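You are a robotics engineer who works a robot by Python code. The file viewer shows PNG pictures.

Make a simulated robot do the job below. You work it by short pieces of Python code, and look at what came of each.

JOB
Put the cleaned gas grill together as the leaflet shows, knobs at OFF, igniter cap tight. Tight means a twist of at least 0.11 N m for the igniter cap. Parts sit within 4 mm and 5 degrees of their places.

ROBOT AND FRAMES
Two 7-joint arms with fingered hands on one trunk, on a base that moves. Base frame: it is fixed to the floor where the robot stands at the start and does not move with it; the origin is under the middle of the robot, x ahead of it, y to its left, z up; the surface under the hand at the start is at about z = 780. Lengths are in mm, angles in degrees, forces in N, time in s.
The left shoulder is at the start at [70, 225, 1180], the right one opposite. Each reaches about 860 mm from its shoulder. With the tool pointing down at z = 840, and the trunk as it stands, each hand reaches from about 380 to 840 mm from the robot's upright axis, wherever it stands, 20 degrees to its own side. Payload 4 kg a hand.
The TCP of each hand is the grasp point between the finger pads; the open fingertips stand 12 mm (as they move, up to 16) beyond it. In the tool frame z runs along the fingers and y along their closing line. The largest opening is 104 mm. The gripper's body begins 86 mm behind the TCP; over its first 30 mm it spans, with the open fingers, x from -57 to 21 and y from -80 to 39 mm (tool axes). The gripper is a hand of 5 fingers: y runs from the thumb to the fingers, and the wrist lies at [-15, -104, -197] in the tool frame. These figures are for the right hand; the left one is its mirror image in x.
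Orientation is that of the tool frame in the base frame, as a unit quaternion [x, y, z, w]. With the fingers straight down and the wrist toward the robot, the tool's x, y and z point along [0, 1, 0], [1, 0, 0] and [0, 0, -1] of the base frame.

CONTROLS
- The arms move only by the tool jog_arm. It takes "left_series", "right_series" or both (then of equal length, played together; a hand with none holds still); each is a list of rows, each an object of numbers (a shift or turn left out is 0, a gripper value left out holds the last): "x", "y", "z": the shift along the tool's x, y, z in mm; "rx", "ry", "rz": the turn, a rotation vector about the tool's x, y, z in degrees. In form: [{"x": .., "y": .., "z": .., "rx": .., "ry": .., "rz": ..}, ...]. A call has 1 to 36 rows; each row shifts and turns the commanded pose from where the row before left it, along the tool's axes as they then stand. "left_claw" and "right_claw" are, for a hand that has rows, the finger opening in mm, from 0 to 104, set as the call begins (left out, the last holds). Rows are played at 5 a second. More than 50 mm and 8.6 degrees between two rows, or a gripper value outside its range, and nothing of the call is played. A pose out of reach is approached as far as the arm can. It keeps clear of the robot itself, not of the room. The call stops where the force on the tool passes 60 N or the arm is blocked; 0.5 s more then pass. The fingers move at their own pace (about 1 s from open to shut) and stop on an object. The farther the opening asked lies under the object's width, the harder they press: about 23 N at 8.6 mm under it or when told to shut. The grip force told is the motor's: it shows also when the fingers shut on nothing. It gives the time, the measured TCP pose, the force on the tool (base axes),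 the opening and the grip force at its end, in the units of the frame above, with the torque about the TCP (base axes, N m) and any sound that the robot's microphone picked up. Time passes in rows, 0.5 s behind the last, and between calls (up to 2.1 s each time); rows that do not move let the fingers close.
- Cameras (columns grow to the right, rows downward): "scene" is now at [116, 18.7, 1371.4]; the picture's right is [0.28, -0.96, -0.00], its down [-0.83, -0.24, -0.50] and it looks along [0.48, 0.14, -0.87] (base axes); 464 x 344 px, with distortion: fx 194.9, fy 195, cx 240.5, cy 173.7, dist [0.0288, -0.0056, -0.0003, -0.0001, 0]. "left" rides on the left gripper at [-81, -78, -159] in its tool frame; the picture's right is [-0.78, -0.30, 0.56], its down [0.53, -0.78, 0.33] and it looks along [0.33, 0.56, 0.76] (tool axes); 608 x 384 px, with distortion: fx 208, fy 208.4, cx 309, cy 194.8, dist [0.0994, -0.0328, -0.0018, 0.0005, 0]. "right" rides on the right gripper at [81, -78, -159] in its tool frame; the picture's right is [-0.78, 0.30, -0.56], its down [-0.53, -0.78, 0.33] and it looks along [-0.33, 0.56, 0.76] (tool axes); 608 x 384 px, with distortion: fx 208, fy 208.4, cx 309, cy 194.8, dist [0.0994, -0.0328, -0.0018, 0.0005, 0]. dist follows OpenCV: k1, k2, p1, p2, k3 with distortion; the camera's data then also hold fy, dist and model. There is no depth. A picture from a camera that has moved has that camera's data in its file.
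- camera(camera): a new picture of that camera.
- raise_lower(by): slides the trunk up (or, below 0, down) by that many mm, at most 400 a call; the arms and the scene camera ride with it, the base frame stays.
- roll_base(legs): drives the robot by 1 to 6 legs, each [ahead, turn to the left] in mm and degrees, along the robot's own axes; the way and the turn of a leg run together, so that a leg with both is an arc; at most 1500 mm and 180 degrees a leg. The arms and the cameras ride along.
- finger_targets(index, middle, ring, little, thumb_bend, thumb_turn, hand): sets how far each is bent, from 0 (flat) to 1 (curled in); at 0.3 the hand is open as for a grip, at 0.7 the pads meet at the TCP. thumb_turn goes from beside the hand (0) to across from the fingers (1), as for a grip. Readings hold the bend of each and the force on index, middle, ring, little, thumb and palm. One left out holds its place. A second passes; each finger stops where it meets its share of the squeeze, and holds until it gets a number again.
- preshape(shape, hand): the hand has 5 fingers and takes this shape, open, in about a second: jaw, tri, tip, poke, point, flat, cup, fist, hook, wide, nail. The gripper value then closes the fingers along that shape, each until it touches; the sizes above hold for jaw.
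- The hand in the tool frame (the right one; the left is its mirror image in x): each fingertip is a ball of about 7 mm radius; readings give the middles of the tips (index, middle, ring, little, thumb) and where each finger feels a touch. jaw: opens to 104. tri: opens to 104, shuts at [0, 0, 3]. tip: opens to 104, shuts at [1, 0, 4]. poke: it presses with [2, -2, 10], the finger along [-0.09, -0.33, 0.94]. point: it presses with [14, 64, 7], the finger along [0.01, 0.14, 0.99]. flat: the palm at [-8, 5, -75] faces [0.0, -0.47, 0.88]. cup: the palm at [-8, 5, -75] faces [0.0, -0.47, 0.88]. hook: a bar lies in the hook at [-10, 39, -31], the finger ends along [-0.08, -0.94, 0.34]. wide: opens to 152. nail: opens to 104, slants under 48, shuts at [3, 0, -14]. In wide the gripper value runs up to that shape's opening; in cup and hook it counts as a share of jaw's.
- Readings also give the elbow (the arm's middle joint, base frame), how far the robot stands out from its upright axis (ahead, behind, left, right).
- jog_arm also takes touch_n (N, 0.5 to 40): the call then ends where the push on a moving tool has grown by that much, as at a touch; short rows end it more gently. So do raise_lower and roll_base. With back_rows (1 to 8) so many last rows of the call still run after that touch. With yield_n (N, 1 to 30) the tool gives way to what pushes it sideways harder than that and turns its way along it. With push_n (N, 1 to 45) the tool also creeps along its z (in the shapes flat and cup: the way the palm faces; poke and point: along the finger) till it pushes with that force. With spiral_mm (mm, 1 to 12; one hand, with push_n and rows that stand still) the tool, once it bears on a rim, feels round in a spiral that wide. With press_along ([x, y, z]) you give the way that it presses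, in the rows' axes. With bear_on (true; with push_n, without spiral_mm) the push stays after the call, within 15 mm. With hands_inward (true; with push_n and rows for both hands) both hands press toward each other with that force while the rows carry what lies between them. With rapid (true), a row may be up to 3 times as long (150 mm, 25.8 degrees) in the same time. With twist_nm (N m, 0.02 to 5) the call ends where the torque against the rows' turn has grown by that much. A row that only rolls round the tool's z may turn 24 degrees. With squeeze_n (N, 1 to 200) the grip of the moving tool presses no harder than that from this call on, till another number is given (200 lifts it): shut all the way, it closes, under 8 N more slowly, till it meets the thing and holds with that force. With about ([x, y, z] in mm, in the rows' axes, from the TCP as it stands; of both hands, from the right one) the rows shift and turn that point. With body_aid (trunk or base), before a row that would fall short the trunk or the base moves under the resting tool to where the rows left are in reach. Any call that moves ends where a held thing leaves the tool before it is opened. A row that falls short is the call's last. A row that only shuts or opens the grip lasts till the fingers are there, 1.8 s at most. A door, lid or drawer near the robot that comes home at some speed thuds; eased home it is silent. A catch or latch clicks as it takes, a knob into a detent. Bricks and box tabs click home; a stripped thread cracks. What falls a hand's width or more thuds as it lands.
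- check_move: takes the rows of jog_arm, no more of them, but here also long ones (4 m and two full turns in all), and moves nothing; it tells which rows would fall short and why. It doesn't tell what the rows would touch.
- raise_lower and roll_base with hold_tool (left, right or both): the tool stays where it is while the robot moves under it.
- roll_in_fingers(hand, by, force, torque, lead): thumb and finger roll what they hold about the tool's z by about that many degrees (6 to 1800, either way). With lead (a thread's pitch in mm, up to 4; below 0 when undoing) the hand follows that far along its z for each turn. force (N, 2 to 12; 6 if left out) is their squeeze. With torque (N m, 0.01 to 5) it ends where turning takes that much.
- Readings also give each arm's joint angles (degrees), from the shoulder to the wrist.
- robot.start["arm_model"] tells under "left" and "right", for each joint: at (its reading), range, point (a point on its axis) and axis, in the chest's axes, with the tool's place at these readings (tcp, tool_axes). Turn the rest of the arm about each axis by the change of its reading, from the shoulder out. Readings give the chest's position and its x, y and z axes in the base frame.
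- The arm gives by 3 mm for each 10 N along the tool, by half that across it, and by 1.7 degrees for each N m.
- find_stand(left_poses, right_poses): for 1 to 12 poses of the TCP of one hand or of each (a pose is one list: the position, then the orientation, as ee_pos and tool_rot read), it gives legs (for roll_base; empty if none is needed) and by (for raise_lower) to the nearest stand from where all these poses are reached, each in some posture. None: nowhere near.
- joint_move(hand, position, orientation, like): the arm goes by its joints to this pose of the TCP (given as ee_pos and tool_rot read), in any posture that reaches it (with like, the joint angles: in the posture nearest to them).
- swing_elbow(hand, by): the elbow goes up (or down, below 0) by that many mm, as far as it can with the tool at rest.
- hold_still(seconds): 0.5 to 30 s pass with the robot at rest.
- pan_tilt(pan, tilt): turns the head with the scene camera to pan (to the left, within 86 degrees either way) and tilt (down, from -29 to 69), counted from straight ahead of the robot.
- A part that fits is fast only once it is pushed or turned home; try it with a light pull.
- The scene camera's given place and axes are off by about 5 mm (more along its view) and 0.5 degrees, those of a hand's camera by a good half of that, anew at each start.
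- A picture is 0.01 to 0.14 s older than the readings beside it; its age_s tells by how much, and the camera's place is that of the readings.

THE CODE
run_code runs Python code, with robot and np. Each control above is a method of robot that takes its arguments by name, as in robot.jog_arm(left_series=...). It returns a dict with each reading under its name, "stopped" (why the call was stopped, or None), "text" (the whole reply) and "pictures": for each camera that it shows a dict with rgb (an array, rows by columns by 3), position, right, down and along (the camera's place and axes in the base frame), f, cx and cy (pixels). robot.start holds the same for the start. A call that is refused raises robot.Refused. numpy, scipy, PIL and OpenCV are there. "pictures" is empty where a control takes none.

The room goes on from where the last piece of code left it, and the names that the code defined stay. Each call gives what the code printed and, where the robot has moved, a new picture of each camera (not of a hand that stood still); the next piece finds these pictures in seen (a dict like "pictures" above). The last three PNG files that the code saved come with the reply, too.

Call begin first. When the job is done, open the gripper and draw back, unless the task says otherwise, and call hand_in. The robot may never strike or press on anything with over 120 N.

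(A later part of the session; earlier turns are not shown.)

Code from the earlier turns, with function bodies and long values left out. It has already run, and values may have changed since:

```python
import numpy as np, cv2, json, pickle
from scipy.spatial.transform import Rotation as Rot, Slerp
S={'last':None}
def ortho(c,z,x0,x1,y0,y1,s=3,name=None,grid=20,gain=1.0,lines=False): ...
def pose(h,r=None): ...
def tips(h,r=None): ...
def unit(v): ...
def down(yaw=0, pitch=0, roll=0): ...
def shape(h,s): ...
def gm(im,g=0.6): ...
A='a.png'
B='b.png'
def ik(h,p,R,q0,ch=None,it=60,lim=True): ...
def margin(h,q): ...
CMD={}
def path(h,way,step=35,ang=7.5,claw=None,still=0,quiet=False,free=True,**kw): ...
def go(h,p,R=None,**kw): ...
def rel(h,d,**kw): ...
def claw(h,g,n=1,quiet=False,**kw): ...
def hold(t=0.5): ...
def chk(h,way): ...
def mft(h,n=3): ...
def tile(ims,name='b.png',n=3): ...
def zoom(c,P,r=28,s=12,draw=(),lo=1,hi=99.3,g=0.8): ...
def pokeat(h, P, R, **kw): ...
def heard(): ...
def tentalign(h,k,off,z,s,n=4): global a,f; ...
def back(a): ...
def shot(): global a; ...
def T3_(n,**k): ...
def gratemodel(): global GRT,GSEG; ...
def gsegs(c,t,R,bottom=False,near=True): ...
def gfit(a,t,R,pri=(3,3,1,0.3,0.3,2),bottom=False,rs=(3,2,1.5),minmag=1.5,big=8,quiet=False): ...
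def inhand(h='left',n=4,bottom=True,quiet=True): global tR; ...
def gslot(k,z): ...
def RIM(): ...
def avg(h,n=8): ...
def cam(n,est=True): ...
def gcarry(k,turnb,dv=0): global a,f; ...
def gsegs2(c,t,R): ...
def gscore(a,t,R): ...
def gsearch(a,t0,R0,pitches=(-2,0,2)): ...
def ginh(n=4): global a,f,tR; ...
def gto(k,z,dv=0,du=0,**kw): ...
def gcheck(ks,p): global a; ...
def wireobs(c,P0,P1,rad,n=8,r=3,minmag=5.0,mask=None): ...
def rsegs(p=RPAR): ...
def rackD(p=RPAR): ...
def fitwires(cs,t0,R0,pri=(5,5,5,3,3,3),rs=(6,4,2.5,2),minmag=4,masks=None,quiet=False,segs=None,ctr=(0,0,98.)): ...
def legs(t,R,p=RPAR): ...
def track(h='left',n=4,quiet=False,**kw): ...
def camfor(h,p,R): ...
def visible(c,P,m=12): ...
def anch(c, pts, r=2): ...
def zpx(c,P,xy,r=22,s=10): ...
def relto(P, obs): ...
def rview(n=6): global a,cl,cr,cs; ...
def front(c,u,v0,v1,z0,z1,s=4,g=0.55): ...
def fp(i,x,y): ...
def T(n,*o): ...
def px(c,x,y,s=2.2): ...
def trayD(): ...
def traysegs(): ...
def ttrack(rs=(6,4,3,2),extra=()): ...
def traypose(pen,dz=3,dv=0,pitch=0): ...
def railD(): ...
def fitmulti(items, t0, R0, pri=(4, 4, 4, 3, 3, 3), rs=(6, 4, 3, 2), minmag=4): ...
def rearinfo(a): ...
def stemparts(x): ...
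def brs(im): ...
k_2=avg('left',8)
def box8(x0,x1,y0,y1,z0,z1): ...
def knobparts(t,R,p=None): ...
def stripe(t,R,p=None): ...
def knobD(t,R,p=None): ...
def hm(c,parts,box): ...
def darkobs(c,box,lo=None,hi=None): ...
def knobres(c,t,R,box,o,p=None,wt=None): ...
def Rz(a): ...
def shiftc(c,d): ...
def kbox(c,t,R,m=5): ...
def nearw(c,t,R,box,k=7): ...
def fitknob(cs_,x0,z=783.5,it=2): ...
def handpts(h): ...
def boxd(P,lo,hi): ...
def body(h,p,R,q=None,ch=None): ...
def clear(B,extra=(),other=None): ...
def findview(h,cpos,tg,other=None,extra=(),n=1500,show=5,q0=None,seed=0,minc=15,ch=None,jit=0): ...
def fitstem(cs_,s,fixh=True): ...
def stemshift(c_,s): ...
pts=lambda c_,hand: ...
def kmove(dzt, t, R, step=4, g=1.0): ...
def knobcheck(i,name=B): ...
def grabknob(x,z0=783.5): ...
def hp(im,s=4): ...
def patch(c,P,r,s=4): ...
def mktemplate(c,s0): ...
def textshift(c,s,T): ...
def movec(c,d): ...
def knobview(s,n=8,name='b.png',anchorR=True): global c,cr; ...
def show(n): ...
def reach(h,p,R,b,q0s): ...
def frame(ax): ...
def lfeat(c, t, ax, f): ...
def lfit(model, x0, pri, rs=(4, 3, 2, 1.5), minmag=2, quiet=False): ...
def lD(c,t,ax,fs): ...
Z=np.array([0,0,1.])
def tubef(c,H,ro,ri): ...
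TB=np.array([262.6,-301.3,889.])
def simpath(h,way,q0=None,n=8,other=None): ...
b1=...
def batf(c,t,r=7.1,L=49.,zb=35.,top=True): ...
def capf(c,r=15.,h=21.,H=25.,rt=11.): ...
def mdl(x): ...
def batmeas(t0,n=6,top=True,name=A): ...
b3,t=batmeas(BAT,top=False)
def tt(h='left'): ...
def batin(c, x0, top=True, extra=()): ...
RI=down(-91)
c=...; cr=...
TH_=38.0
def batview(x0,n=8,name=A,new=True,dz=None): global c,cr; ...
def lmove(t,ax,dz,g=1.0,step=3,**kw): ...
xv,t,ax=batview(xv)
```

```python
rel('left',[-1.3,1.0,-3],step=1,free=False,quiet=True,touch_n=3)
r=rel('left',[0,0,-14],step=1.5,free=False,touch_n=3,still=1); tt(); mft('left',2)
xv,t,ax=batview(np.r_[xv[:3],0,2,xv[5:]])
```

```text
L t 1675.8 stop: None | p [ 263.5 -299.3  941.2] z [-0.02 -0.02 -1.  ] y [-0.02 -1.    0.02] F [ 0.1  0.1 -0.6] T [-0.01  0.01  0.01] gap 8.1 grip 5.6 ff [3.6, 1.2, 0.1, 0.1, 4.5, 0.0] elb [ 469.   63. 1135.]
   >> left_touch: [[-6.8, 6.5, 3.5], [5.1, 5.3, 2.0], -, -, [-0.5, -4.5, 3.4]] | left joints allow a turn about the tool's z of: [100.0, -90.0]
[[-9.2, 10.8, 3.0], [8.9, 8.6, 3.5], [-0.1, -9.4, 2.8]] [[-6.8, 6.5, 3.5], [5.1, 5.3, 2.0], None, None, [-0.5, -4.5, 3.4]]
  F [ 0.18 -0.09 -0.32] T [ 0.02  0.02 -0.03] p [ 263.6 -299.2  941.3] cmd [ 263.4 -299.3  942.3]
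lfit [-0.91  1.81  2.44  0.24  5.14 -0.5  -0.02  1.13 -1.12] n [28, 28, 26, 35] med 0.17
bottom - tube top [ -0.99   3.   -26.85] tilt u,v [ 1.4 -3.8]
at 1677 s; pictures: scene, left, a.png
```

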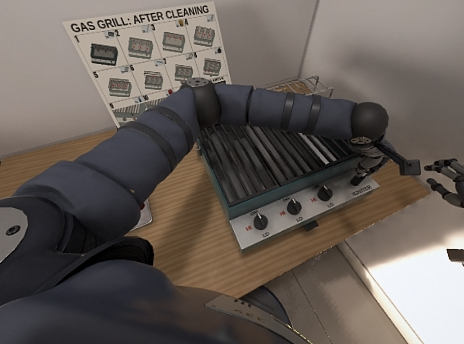

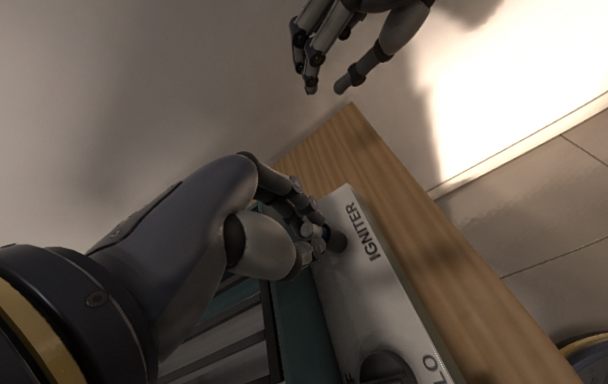

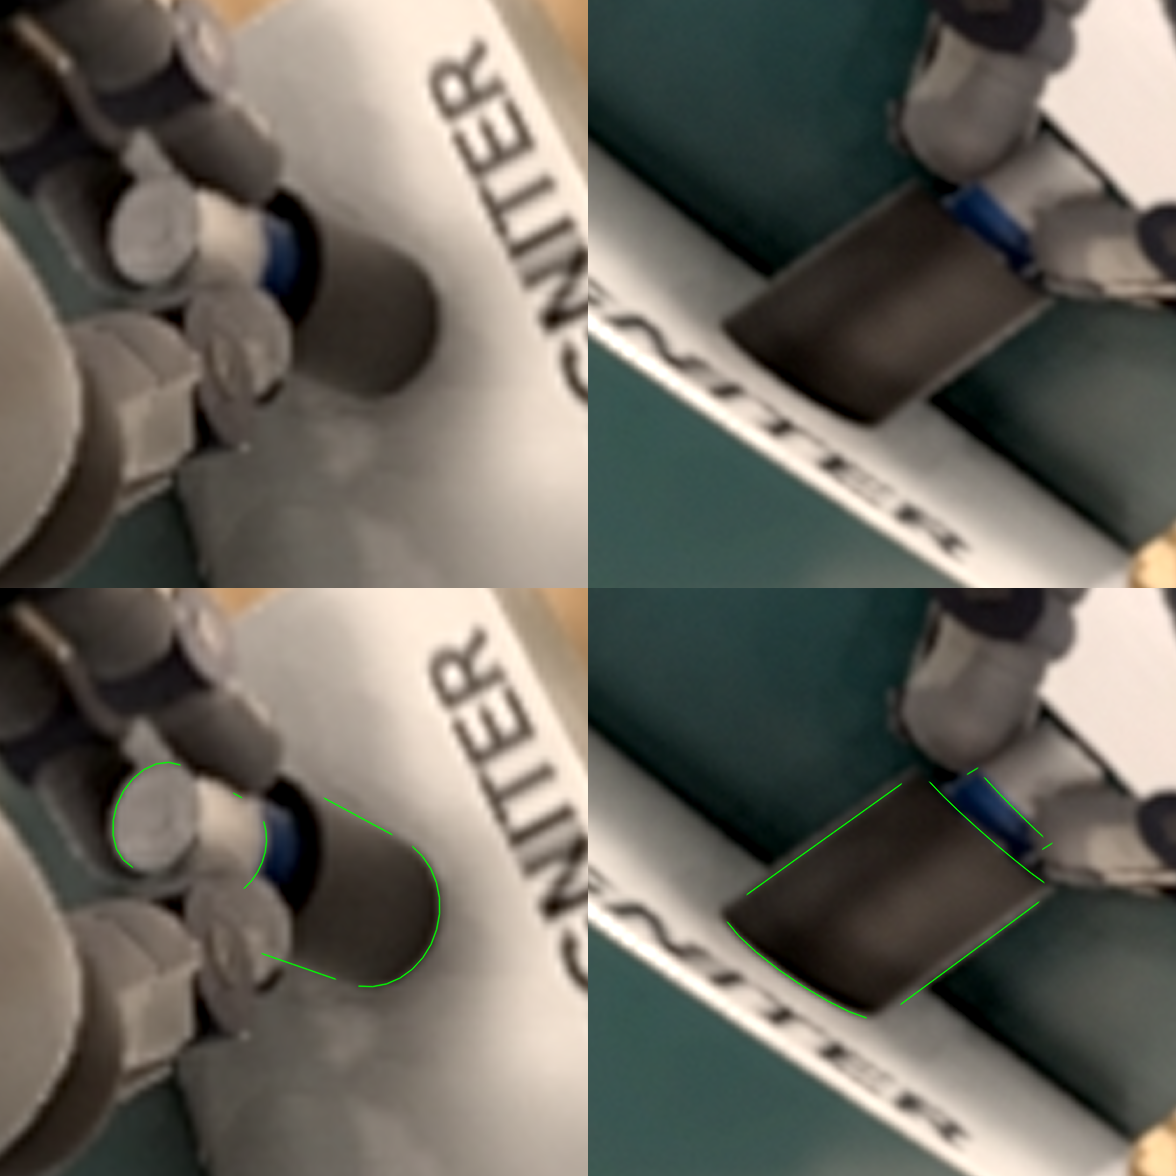

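```python
rel('left',[0,-0.4,-2],step=1,free=False,touch_n=2,quiet=True)
claw('left',24,n=4,squeeze_n=6); print(S['last']['text'][-400:])
rel('left',[0,0,45],step=5,free=False,still=1)
hold(.5); c=avg('left',8); cr=avg('right',8)
def seatfit(c,cr,x0):
    fR=[('sil',6.9,41,46,1,5),('sil',6.9,41,46,-1,5),('arc',6.9,47.5,-60,60,8)]
    tR=[('sil',11.6,4,TH_-4,1,10),('sil',11.6,4,TH_-4,-1,10),('arc',11.6,TH_,-55,55,8),('arc',11.6,0,-60,60,8)]
    m=lambda x:[(shiftc(cr,x[2:4]),TB+[0,x[0],x[1]],Z,fR,1),(shiftc(cr,x[2:4]),TB,Z,tR,1)]
    x=lfit(m,x0,[2,5,2,2],rs=(3,2,1.5)); return m(x)
M=seatfit(c,cr,[0,1,1.1,-1.1])
tile([zoom(c,TB+[0,0,35],30,9),zoom(cr,TB+[0,0,30],54,5),zoom(M[0][0],TB+[0,0,30],54,5,lD(*M[0][:4])+lD(*M[1][:4]))],A,3)
```

```text
L t 1680.0 stop: None | p [ 263.5 -299.4  939.1] z [-0.02 -0.02 -1.  ] y [-0.02 -1.    0.02] F [ 0.3 -0.7 -0.2] T [-0.01 -0.02  0.02] gap 24.8 grip 0.0 ff [0.0, 0.0, 0.1, 0.0, 0.0, 0.1] elb [ 468.   61. 1131.]
   >> left_mean force: [-0.07, 0.03, 0.08] | right_mean force: [0.18, 0.03, -0.03] | left joints allow a turn about the tool's z of: [100.0, -90.0]
 -41.8, -82.0]
right_elbow: [-158.1, -175.9, 895.9]
left joints allow a turn about the tool's z of: [100.0, -90.0]
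trunk travel left (down, up): [-672.0, 268.0]
robot x, y, heading: [-23.7, 202.2, -37.1]
stands out: [628.0, 270.0, 308.0, 486.0]
chest position: [-24.1, 204.7, 1181.1]
chest axes: [[0.7965, -0.6047, -0.0002], [0.6047, 0.7965, 0.0001], [0.0, -0.0002, 1.0]]
head pan, tilt: [24.9, 55.0]
L t 1682.2 stop: None | p [ 263.1 -298.4  984.9] z [-0.02 -0.02 -1.  ] y [-0.02 -1.    0.02] F [-0.1 -0.7 -0.7] T [0.02 0.04 0.01] gap 24.8 grip 0.0 ff [0.1, 0.0, 0.0, 0.1, 0.0, 0.0] elb [ 469.   57. 1153.]
   >> left joints allow a turn about the tool's z of: [100.0, -90.0]
lfit [ 1.55  1.36  1.37 -1.85] n [18, 36] med 0.16
at 1683 s; pictures: scene, left, a.png
```

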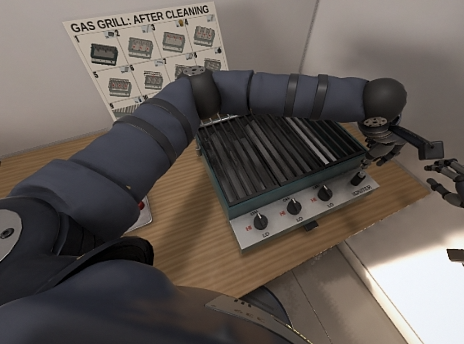

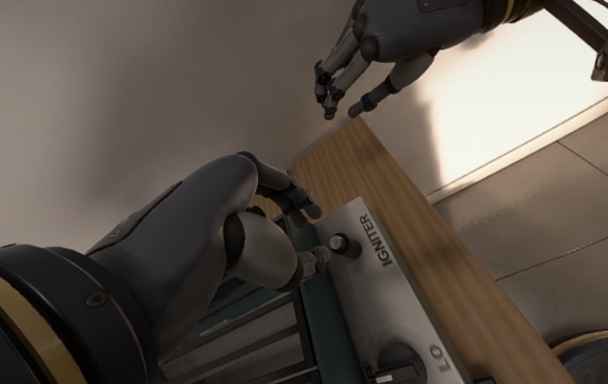

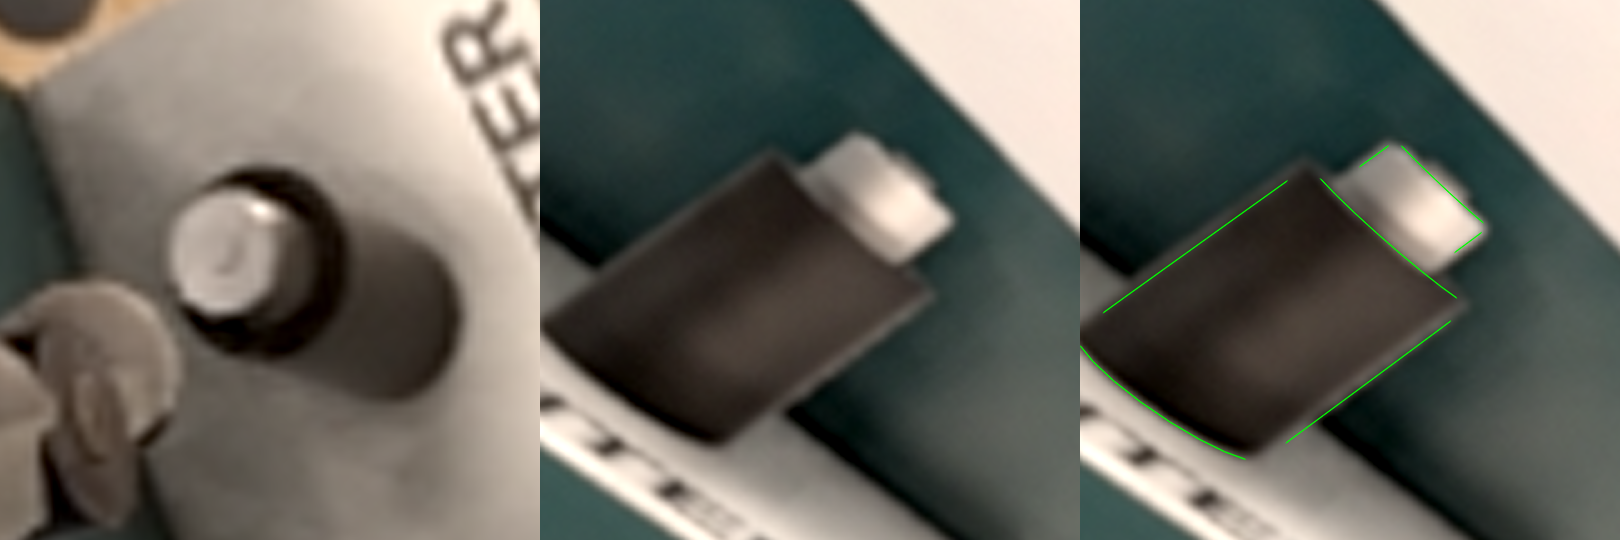

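```python
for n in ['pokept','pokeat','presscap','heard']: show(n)
print(seatfit.__name__, heard())
```

```text
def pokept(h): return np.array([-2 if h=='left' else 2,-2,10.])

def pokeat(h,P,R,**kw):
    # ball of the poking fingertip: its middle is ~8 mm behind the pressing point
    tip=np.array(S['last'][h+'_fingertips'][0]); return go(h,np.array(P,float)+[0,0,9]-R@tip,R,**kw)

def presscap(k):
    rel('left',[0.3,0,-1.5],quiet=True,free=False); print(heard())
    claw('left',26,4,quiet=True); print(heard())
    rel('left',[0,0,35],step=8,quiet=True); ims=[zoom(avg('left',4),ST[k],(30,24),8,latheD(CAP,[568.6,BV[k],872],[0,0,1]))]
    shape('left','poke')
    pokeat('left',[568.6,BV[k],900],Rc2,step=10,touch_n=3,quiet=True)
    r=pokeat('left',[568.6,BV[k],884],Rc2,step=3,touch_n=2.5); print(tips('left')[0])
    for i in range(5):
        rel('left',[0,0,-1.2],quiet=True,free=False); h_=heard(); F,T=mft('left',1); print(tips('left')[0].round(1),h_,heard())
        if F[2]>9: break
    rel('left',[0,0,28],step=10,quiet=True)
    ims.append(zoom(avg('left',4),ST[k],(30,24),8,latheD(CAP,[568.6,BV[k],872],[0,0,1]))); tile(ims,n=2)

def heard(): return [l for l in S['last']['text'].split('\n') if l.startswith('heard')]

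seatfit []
at 1683 s; pictures: none, as the robot has not moved
```

```python
go('left',[262.6,-300,995],RI,step=8,quiet=True)
shape('left','poke'); print(S['last']['left_fingertips'])
PB=np.array([262.6,-299.8,939.5])
pokeat('left',PB+[0,0,8],RI,step=6,touch_n=3,still=1); print(tips('left')[0])
hold(.5); c=avg('left',4); cr=avg('right',6); cr2=shiftc(cr,[1.3,-1.6])
tile([zoom(c,TB+[0,0,45],30,9,[[c['tips'][0]]]),zoom(cr2,TB+[0,0,45],54,5,[[c['tips'][0]],[PB]])],A,2)
```

```text
[[-1.8, 4.2, 4.2], [9.0, -3.2, -45.5], [25.9, -7.1, -49.5], [37.9, -8.4, -55.0], [-11.4, 1.3, -37.6]]
L t 1686.8 stop: None | p [ 264.8 -295.2  960.5] z [ 0.  0. -1.] y [-0.02 -1.    0.  ] F [-0.7  0.1  0.8] T [0.02 0.01 0.  ] gap 0.0 grip 0.1 ff [0.1, 0.0, 0.0, 0.1, 0.0, 0.0] elb [ 466.   60. 1151.]
   >> left joints allow a turn about the tool's z of: [100.0, -90.0]
[ 262.66 -296.53  957.2 ]
at 1687 s; pictures: scene, left, a.png
```

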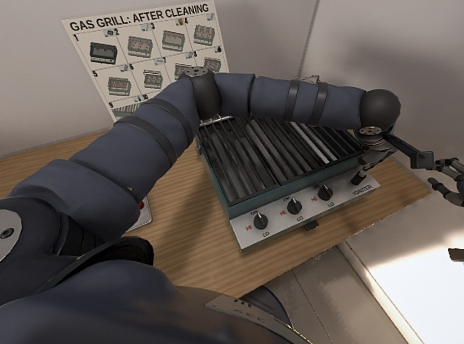

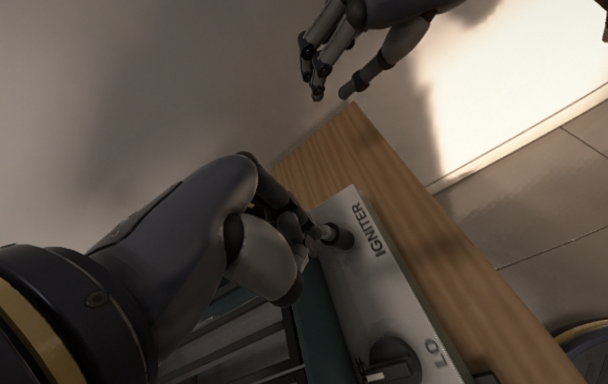

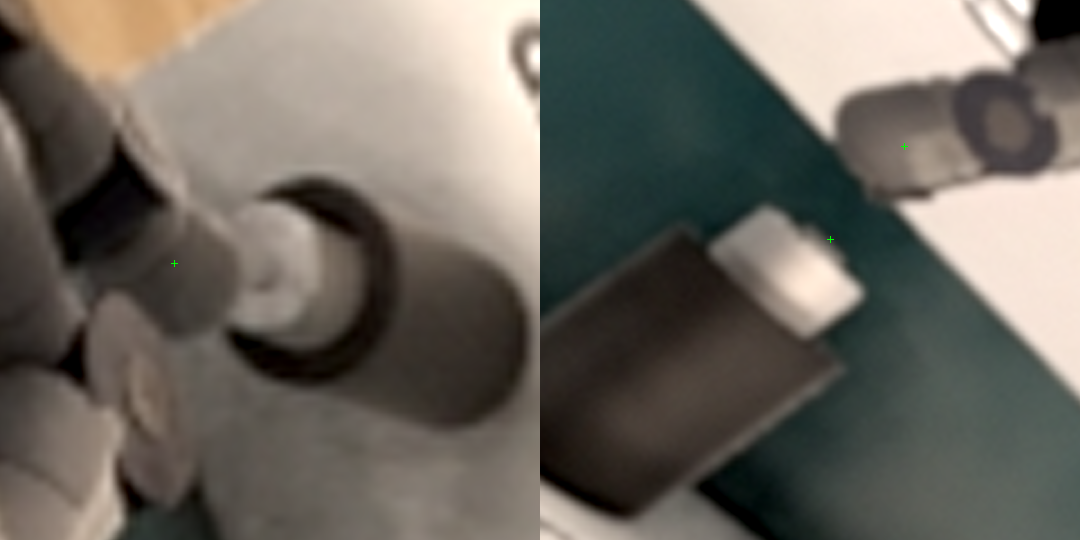

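```python
rel('left',[0,-4,-2],step=2,free=False,quiet=True,still=1); print(tips('left')[0])
r=rel('left',[0,0,-12],step=1.5,free=False,touch_n=2); print(tips('left')[0],heard())
for i in range(4):
    F,T=mft('left',1); print(tips('left')[0].round(1),heard())
    if F[2]>5: break
    rel('left',[0,0,-1.0],quiet=True,free=False); print(heard())
cr=avg('right',6); im1=zoom(shiftc(cr,[1.3,-1.6]),TB+[0,0,40],54,5)
rel('left',[0,0,40],step=6,free=False,still=1)
hold(.5); c=avg('left',4); cr=avg('right',8); M=seatfit(c,cr,[1,1,1.3,-1.6])
tile([im1,zoom(M[0][0],TB+[0,0,40],54,5,lD(*M[0][:4])+lD(*M[1][:4]))],A,2)
```

```text
[ 263.38 -299.66  956.2 ]
L t 1690.0 stop: stopped in row 7 (left hand): the force on the tool changed by as much as was asked; the commanded pose now lies on the row's line, as far along as the tool got | p [ 263.  -299.2  950.6] z [ 0.  0. -1.] y [-0.02 -1.    0.  ] F [0.9 0.2 0.9] T [0.01 0.02 0.02] gap 0.0 grip 0.0 ff [0.6, 0.1, 0.0, 0.0, 0.0, 0.0] elb [ 465.   54. 1144.]
   >> left_touch: [[-3.0, 2.2, 10.6], -, -, -, -] | left joints allow a turn about the tool's z of: [90.0, -90.0] | stopped in row 7 (left hand): the force on the tool changed by as much as was asked; the commanded pose now lies on the row's line, as far along as the tool got
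[ 261.25 -299.05  946.7 ] []
  F [ 0.07 -0.36  0.79] T [-0.05 -0.03 -0.01] p [ 262.8 -298.7  951.1] cmd [ 263.  -299.2  950.6]
[ 260.1 -299.6  948.8] []
[]
  F [-0.22  0.13  0.28] T [ 0.03 -0.01  0.  ] p [ 263.1 -298.7  950.9] cmd [ 263.  -299.2  949.6]
[ 260.4 -298.2  947.7] []
[]
  F [-0.08  0.08  2.48] T [-0.04  0.03  0.  ] p [ 262.6 -298.7  950.9] cmd [ 263.  -299.2  948.6]
[ 261.  -297.7  947.5] []
[]
  F [-0.3   0.36  4.07] T [-0.01  0.    0.03] p [ 263.  -299.2  951. ] cmd [ 263.  -299.2  947.6]
[ 261.4 -298.2  947.6] []
[]
L t 1696.2 stop: None | p [ 263.2 -298.9  987. ] z [-0. -0. -1.] y [-0.02 -1.    0.  ] F [-0.4 -1.1 -0.1] T [-0.01 -0.03  0.  ] gap 0.0 grip 0.0 ff [0.0, 0.0, 0.1, 0.0, 0.0, 0.0] elb [ 464.   55. 1160.]
   >> left joints allow a turn about the tool's z of: [100.0, -90.0]
lfit [0.82 1.5  1.16 0.16] n [18, 36] med 0.31
at 1697 s; pictures: scene, left, a.png
```

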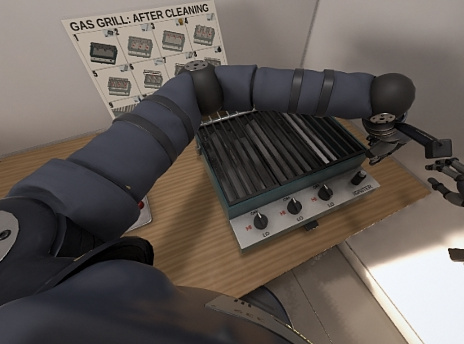

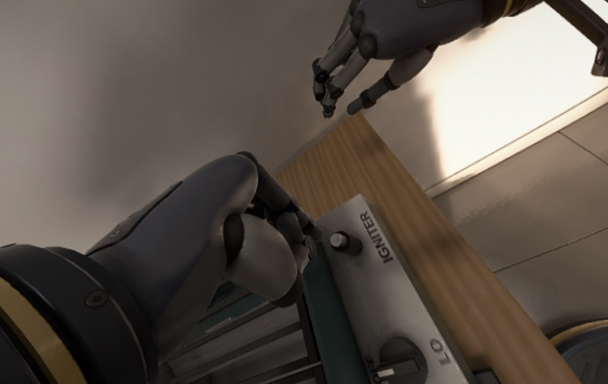

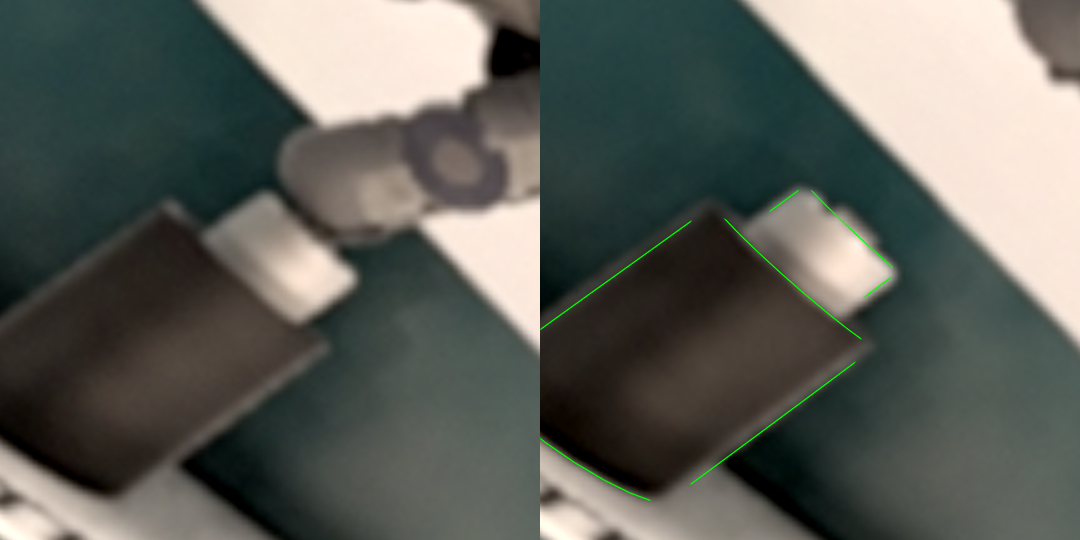

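```python
CP=np.array([521.0,314.8,783.5])
rel('left',[10,10,35],step=12,quiet=True); shape('left','tri'); claw('left',44,n=3,squeeze_n=9); tt()
for y in (-60,-30,-10,10):
    print(y); W_=[([430,-60,1035],down(-102)),([465,140,1030],down(-122)),([560,300,985],down(-105)),([560,330,900],down((y-105)/2)),([521,315,850],down(y)),([521,315,805],down(y))]
    simpath('left',W_)
tile([cv2.resize(gm(ortho(c_,792,480,570,270,360,6,grid=10),0.8),(540,540)) for c_ in (b1,b3,k_2)],A,3)
```

```text
L t 1700.8 stop: None | p [ 273.4 -288.2 1020. ] z [ 0.  0. -1.] y [-0.02 -1.    0.  ] F [0.9 0.1 0.2] T [ 0.01 -0.02 -0.02] gap 44.3 grip 0.1 ff [0.0, 0.0, 0.0, 0.0, 0.1, 0.0] elb [ 473.   61. 1177.]
   >> left_mean force: [-0.08, -0.01, 0.03] | right_mean force: [0.09, -0.24, -0.01] | left joints allow a turn about the tool's z of: [100.0, -100.0]
[[-9.6, 29.1, 3.6], [8.7, 29.7, 4.8], [-0.2, -30.2, 2.4]] None
-60
[ 430.  -60. 1035.] m 22 clr 53 q [ 86.  59. -74. 122.  87. -65.  12.] elb [ 568.  325. 1168.]
[ 465.  140. 1030.] m 14 clr 40 q [ 81.  98. -71. 130. 122. -69. -42.] elb [ 477.  523. 1186.]
[560. 300. 985.] m 15 clr 43 q [ 80. 121. -84. 115. 128. -69. -69.] elb [ 366.  598. 1204.]
[560. 330. 900.] m 19 clr 81 q [  78.  128. -101.  119.  121.  -45.  -61.] elb [ 330.  610. 1210.]
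[521. 315. 850.] m 12 clr 53 q [  57.  126. -106.  132.   78.   -8.   -4.] elb [ 354.  589. 1269.]
[521. 315. 805.] m 13 clr 8 q [  72.  123. -121.  127.   63.  -11.    4.] elb [ 357.  600. 1217.]
-30
[ 430.  -60. 1035.] m 22 clr 53 q [ 86.  59. -74. 122.  87. -65.  12.] elb [ 568.  325. 1168.]
[ 465.  140. 1030.] m 14 clr 40 q [ 81.  98. -71. 130. 122. -69. -42.] elb [ 477.  523. 1186.]
[560. 300. 985.] m 15 clr 43 q [ 80. 121. -84. 115. 128. -69. -69.] elb [ 366.  598. 1204.]
[560. 330. 900.] m 16 clr 73 q [  73.  131. -100.  124.  113.  -33.  -43.] elb [ 317.  610. 1231.]
[521. 315. 850.] m 3 clr 53 q [  90.  136. -124.  141.   34.  -40.   48.] elb [ 281.  621. 1165.]
[521. 315. 805.] m 4 clr 8 q [  97.  135. -136.  136.   25.  -38.   50.] elb [ 287.  618. 1133.]
-10
[ 430.  -60. 1035.] m 22 clr 53 q [ 86.  59. -74. 122.  87. -65.  12.] elb [ 568.  325. 1168.]
[ 465.  140. 1030.] m 14 clr 40 q [ 81.  98. -71. 130. 122. -69. -42.] elb [ 477.  523. 1186.]
[560. 300. 985.] m 15 clr 43 q [ 80. 121. -84. 115. 128. -69. -69.] elb [ 366.  598. 1204.]
[560. 330. 900.] m 15 clr 71 q [ 66. 132. -98. 128. 104. -24. -25.] elb [ 318.  604. 1257.]
[521. 315. 850.] m -1 clr 53 q [  99.  135. -131.  144.   22.  -60.   71.] elb [ 288.  617. 1128.]
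[521. 315. 805.] m -1 clr 8 q [ 104.  134. -143.  140.   12.  -57.   74.] elb [ 295.  612. 1106.]
10
[ 430.  -60. 1035.] m 22 clr 53 q [ 86.  59. -74. 122.  87. -65.  12.] elb [ 568.  325. 1168.]
[ 465.  140. 1030.] m 14 clr 40 q [ 81.  98. -71. 130. 122. -69. -42.] elb [ 477.  523. 1186.]
[560. 300. 985.] m 15 clr 43 q [ 80. 121. -84. 115. 128. -69. -69.] elb [ 366.  598. 1204.]
[560. 330. 900.] m 12 clr 70 q [ 56. 132. -95. 132.  81. -15.   7.] elb [ 328.  592. 1288.]
[521. 315. 850.] m -1 clr 53 q [ 103.  126. -136.  144.   18.  -80.   95.] elb [ 337.  604. 1119.]
[521. 315. 805.] m -1 clr 8 q [ 103.  119. -147.  142.    9.  -76.  106.] elb [ 371.  593. 1126.]
at 1701 s; pictures: scene, left, a.png
```

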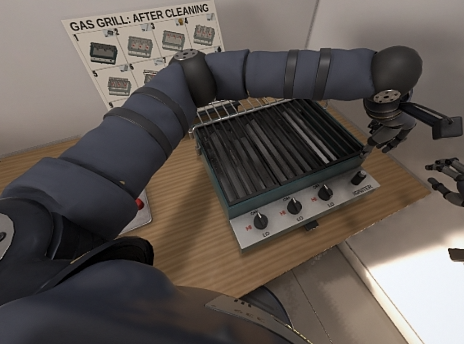

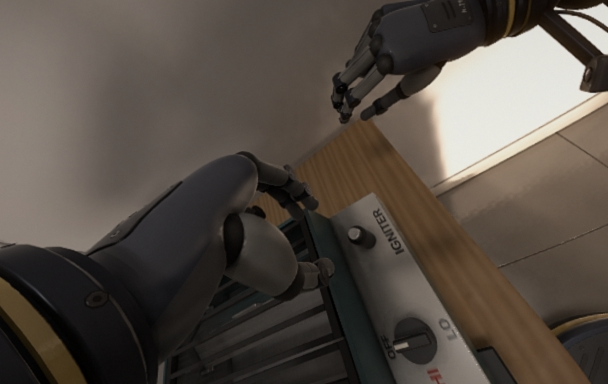

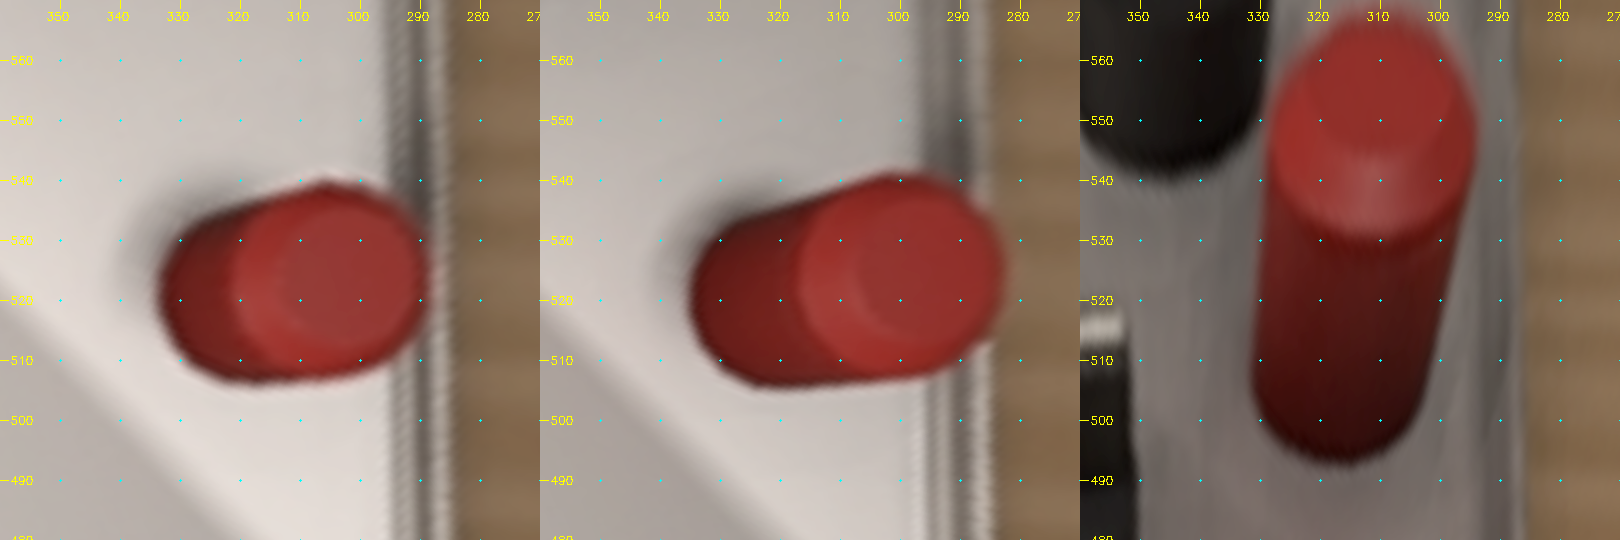

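```python
for y in (-150,-165,-178):
    print(y); W_=[([430,-60,1035],down(-102)),([465,140,1030],down(-122)),([520,280,985],down(-135)),([521,315,880],down(y)),([521,315,805],down(y))]
    simpath('left',W_); r=chk('left',W_)
```

```text
-150
[ 430.  -60. 1035.] m 22 clr 53 q [ 86.  59. -74. 122.  87. -65.  12.] elb [ 568.  325. 1168.]
[ 465.  140. 1030.] m 14 clr 40 q [ 81.  98. -71. 130. 122. -69. -42.] elb [ 477.  523. 1186.]
[520. 280. 985.] m 15 clr 44 q [ 79. 114. -82. 117. 130. -82. -85.] elb [ 404.  580. 1200.]
[521. 315. 880.] m 27 clr 60 q [  75.  110.  -98.  111.  124.  -77. -110.] elb [ 425.  566. 1196.]
[521. 315. 805.] m 34 clr 8 q [  72.  103. -109.  105.  125.  -65. -118.] elb [ 455.  544. 1186.]
every row is in reach
-165
[ 430.  -60. 1035.] m 22 clr 53 q [ 86.  59. -74. 122.  87. -65.  12.] elb [ 568.  325. 1168.]
[ 465.  140. 1030.] m 14 clr 40 q [ 81.  98. -71. 130. 122. -69. -42.] elb [ 477.  523. 1186.]
[520. 280. 985.] m 15 clr 44 q [ 79. 114. -82. 117. 130. -82. -85.] elb [ 404.  580. 1200.]
[521. 315. 880.] m 28 clr 42 q [  74.  105.  -96.  110.  121.  -84. -118.] elb [ 445.  552. 1192.]
[521. 315. 805.] m 32 clr 8 q [  70.   99. -106.  104.  121.  -72. -125.] elb [ 471.  529. 1181.]
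every row is in reach
-178
[ 430.  -60. 1035.] m 22 clr 53 q [ 86.  59. -74. 122.  87. -65.  12.] elb [ 568.  325. 1168.]
[ 465.  140. 1030.] m 14 clr 40 q [ 81.  98. -71. 130. 122. -69. -42.] elb [ 477.  523. 1186.]
[520. 280. 985.] m 15 clr 44 q [ 79. 114. -82. 117. 130. -82. -85.] elb [ 404.  580. 1200.]
[521. 315. 880.] m 25 clr 35 q [  74.  102.  -95.  110.  118.  -90. -125.] elb [ 459.  541. 1188.]
[521. 315. 805.] m 27 clr 8 q [  69.   96. -103.  104.  116.  -78. -131.] elb [ 483.  517. 1177.]
every row is in reach
at 1701 s; pictures: scene
```

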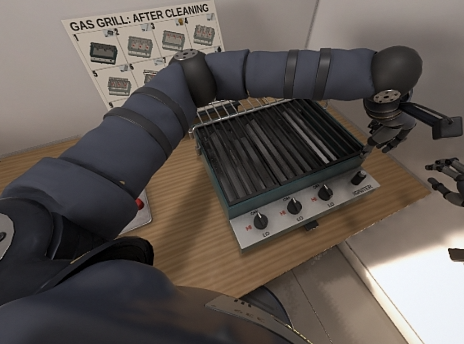

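```python
RC=down(-178); CT=np.array([-0.3,0.6,0])
W_=[([430,-60,1035],down(-102)),([465,140,1030],down(-122)),([520,280,985],down(-135)),([521,315,890],down(-172)),(np.r_[CP[:2],838]-RC@CT,RC)]
path('left',W_,step=28,ang=6,still=1)
CF=dict(r=15.8,h=24.6,H=29.,rt=10.9)
def capmeas(t0,n=6,name=A):
    hold(0.5); c=avg('left',n)
    fs=capf(c,**CF)+[('arc',15.8,24.6,120,240,8)]
    m=lambda x:[(c,np.r_[x[:2],783.5],Z,fs,1)]
    x=lfit(m,t0[:2],[4,4],rs=(3,2,1.5)); t=np.r_[x,783.5]; p,R=c['tool']
    print('tool',p.round(1),'cap (17 high) in tool',(R.T@(t+[0,0,17]-p)).round(2))
    tile([zoom(c,t+[0,0,22],54,5),zoom(c,t+[0,0,22],54,5,lD(*m(x)[0][:4])+[[q] for q in c['tips'][[0,1,4]]])],name,2); return c,t
c5,t=capmeas(CP)
```

```text
L t 1708.0 stop: None | p [521.8 314.6 838.4] z [-0.  0. -1.] y [-1.   -0.03  0.  ] F [ 0.6 -0.4 -0.1] T [-0.01  0.    0.04] gap 44.6 grip 0.0 ff [0.0, 0.1, 0.0, 0.0, 0.0, 0.0] elb [ 471.  527. 1182.]
   >> left joints allow a turn about the tool's z of: [80.0, -160.0]
lfit [521.83 314.76] n [58] med 0.32
tool [521.7 315.  838.3] cap (17 high) in tool [ 0.31 -0.22 37.84]
at 1708 s; pictures: scene, left, a.png
```

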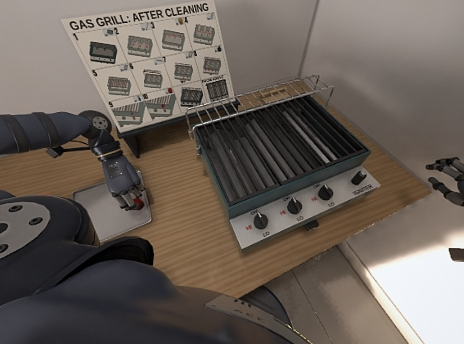

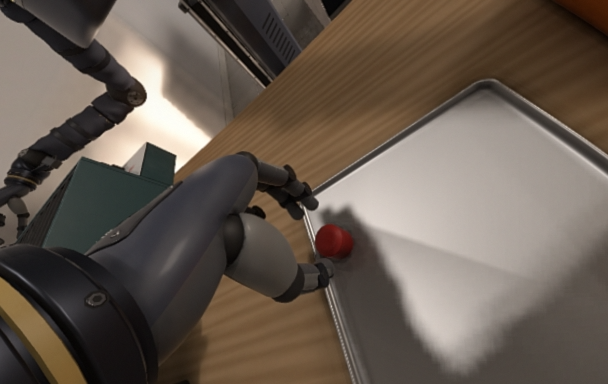

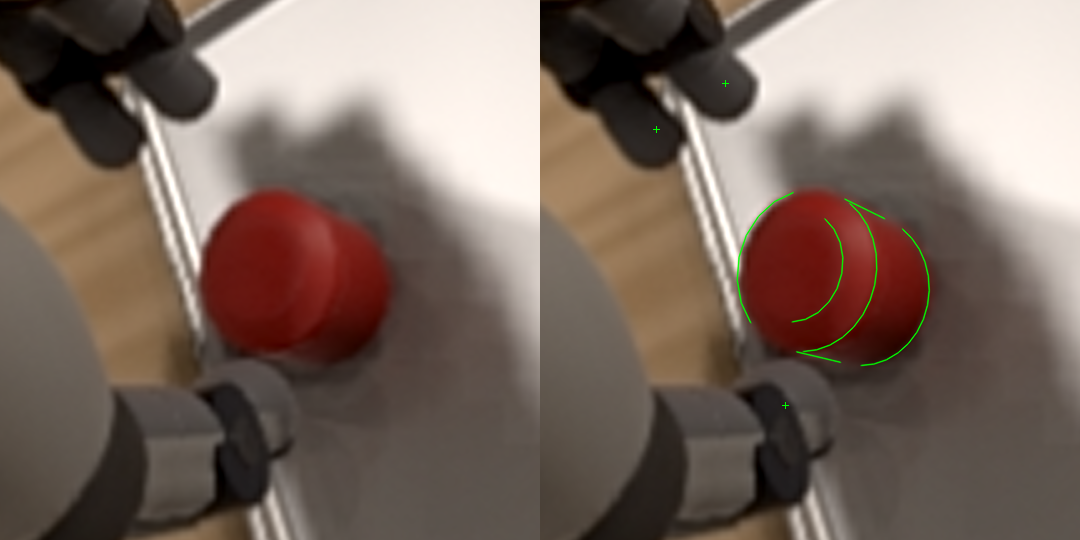

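```python
r=rel('left',[0.6,-0.5,-35],step=4,free=False,still=1,touch_n=3)
c6,t=capmeas(CP,name=B)
if not r['stopped']:
    claw('left',36,n=2,squeeze_n=7,quiet=True); claw('left',0,n=5,squeeze_n=7); tt()
    c7,t=capmeas(CP)
```

```text
L t 1710.7 stop: None | p [524.3 312.9 802. ] z [-0.  0. -1.] y [-1.   -0.03  0.  ] F [-0.8  0.1 -0.5] T [ 0.03 -0.01 -0.02] gap 44.6 grip 0.1 ff [0.0, 0.0, 0.0, 0.0, 0.1, 0.1] elb [ 486.  515. 1175.]
   >> left joints allow a turn about the tool's z of: [80.0, -150.0]
lfit [520.88 314.33] n [58] med 0.21
tool [523.8 313.5 802.5] cap (17 high) in tool [-0.9   2.9   1.99]
L t 1714.4 stop: None | p [524.2 312.9 802.3] z [-0.  0. -1.] y [-1.   -0.03  0.  ] F [0.7 0.  0.4] T [ 0.02 -0.01 -0.04] gap 25.4 grip 5.6 ff [3.4, 2.0, 0.1, 0.0, 5.1, 0.1] elb [ 486.  513. 1177.]
   >> left_mean force: [-0.03, 0.1, 0.39] | left_touch: [[-6.0, 15.4, 3.8], [5.3, 13.8, 3.4], -, -, [-0.2, -14.9, 2.8]] | right_mean force: [0.16, 0.06, -0.02] | left joints allow a turn about the tool's z of: [80.0, -150.0]
[[-9.2, 18.8, 4.5], [8.5, 19.3, 3.1], [-0.2, -21.5, 2.3]] [[-6.0, 15.4, 3.8], [5.3, 13.8, 3.4], None, None, [-0.2, -14.9, 2.8]]
lfit [524.09 313.7 ] n [58] med 0.17
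tool [523.8 313.6 802.5] cap (17 high) in tool [-0.13 -0.28  1.98]
at 1715 s; pictures: scene, left, b.png, a.png
```

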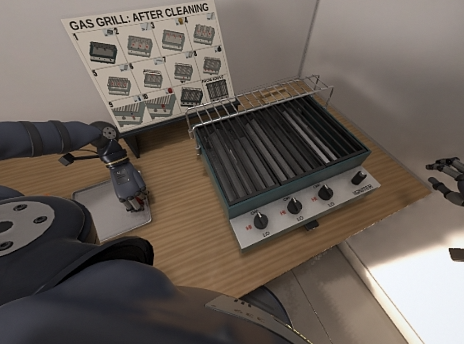

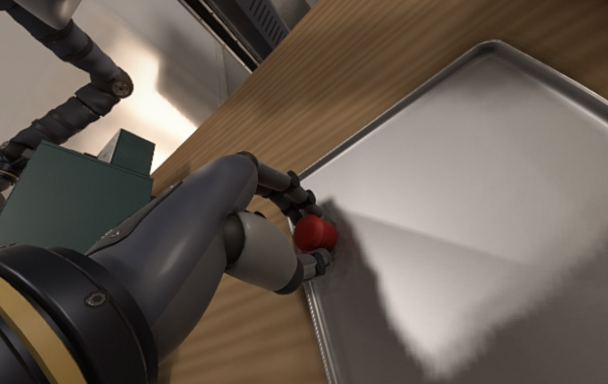

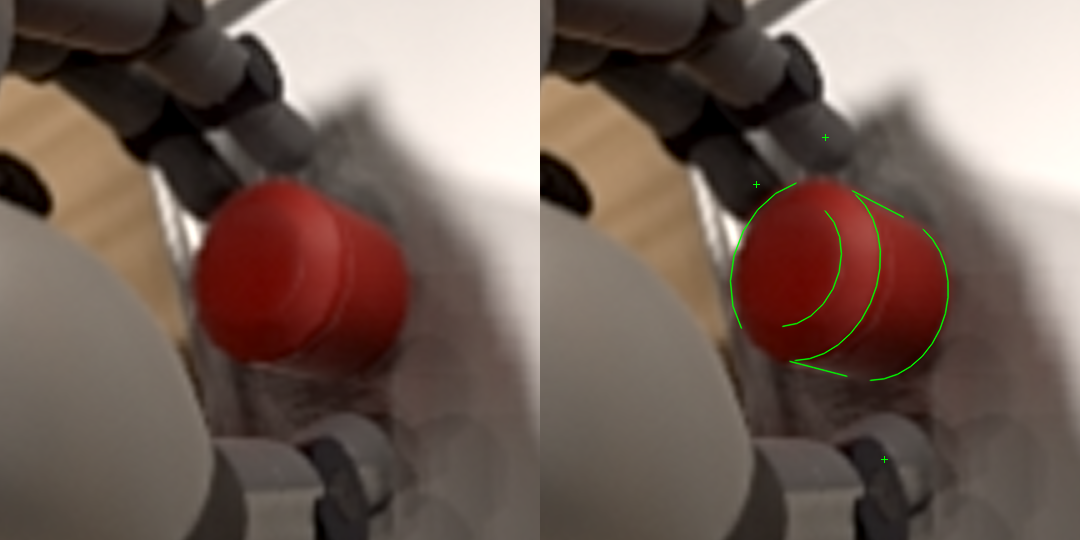

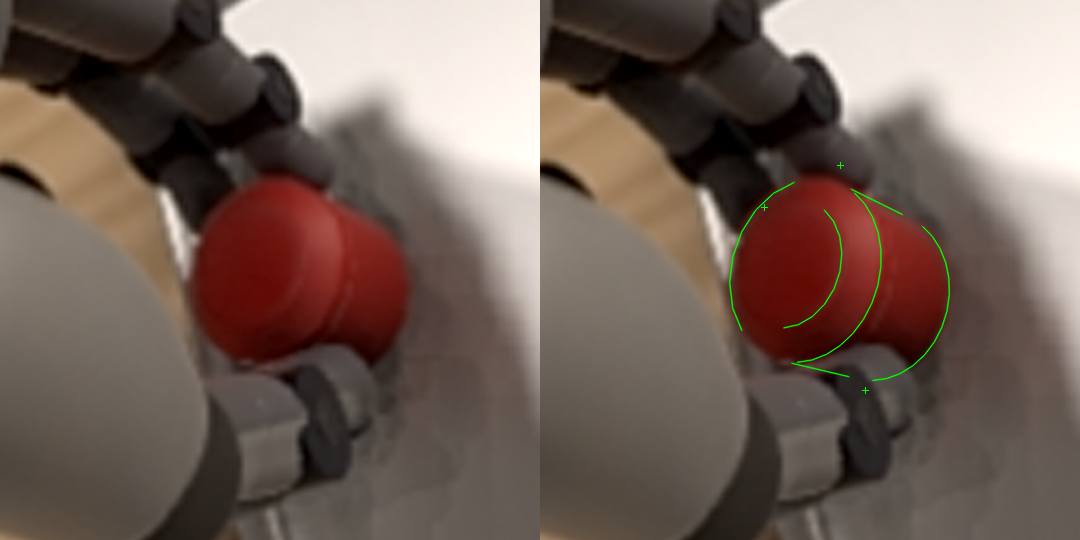

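```python
rel('left',[0,0,15],step=4,free=False,still=1); tt()
def fclear(yaw,z,gap):
    P,r=handpts('left'); P=P.copy(); d=(gap-22)/2
    w=np.clip((P[:,2]+70)/73,0,1); P[:12,1]+=np.sign(P[:12,1])*d*w[:12]
    Q=np.r_[TB[:2],z]+P@down(yaw).T; dd=boxd(Q,(303.5,-368,780),(626,80,954))-r; k=dd.argmin(); return round(dd[k]),k
for y in (-30,-45,-60,-75,-90,-105,-120,-135,-150,-165):
    q,ok=ik('left',np.r_[TB[:2],934],down(y),[86,7,-85,87,61,-66,44])
    print(y,fclear(y,932,26),fclear(y,932,42),'m',margin('left',q).min().round() if ok else None,'R',round(clear(body('left',np.r_[TB[:2],934],down(y),q),other=body('right',*pose('right')))))
WAYB=[([523,314,890],down(-172)),([520,280,990],down(-135)),([465,140,1035],down(-122)),([430,-60,1035],down(-102)),([275,-290,1020],down(-80)),(np.r_[TB[:2],972],down(-65))]
simpath('left',WAYB); r=chk('left',WAYB)
```

```text
L t 1716.1 stop: None | p [523.  312.8 818.9] z [-0.  0. -1.] y [-1.   -0.03  0.  ] F [ 0.2 -0.2  0.6] T [0.02 0.02 0.02] gap 25.5 grip 7.4 ff [3.7, 1.8, 0.1, 0.0, 5.5, 0.0] elb [ 481.  520. 1179.]
   >> left_touch: [[-6.2, 14.2, 4.9], [6.0, 14.2, 2.4], -, -, [0.6, -15.0, 2.5]] | left joints allow a turn about the tool's z of: [80.0, -160.0]
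[[-9.2, 18.8, 4.5], [8.5, 19.3, 3.1], [-0.2, -21.5, 2.3]] [[-6.2, 14.2, 4.9], [6.0, 14.2, 2.4], None, None, [0.6, -15.0, 2.5]]
-30 (0, np.int64(1)) (-5, np.int64(1)) m 13.0 R -14
-45 (3, np.int64(1)) (-2, np.int64(1)) m 18.0 R -14
-60 (7, np.int64(21)) (4, np.int64(1)) m 22.0 R -14
-75 (8, np.int64(21)) (8, np.int64(21)) m 26.0 R -12
-90 (12, np.int64(21)) (12, np.int64(21)) m 29.0 R -11
-105 (18, np.int64(21)) (18, np.int64(21)) m 31.0 R -12
-120 (14, np.int64(9)) (11, np.int64(9)) m 31.0 R -14
-135 (8, np.int64(9)) (4, np.int64(9)) m 29.0 R -14
-150 (4, np.int64(9)) (-1, np.int64(9)) m 25.0 R -14
-165 (1, np.int64(9)) (-4, np.int64(9)) m 19.0 R -14
[523. 314. 890.] m 27 clr 31 q [  71.  104.  -91.  110.  120.  -88. -122.] elb [ 452.  546. 1195.]
[520. 280. 990.] m 27 clr 36 q [ 76. 114. -79. 117. 131. -82. -86.] elb [ 403.  579. 1207.]
[ 465.  140. 1035.] m 14 clr 48 q [ 77.  98. -66. 130. 122. -69. -42.] elb [ 477.  523. 1189.]
[ 430.  -60. 1035.] m 14 clr 40 q [ 81.  58. -68. 122.  86. -68.  12.] elb [ 568.  322. 1154.]
[ 275. -290. 1020.] m 23 clr 53 q [ 87.   7. -80.  90.  58. -77.  54.] elb [ 465.   52. 1164.]
[ 262.6 -301.3  972. ] m 24 clr 5 q [ 84.   1. -84.  86.  49. -82.  71.] elb [ 438.   31. 1144.]
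every row is in reach
at 1716 s; pictures: scene, left
```

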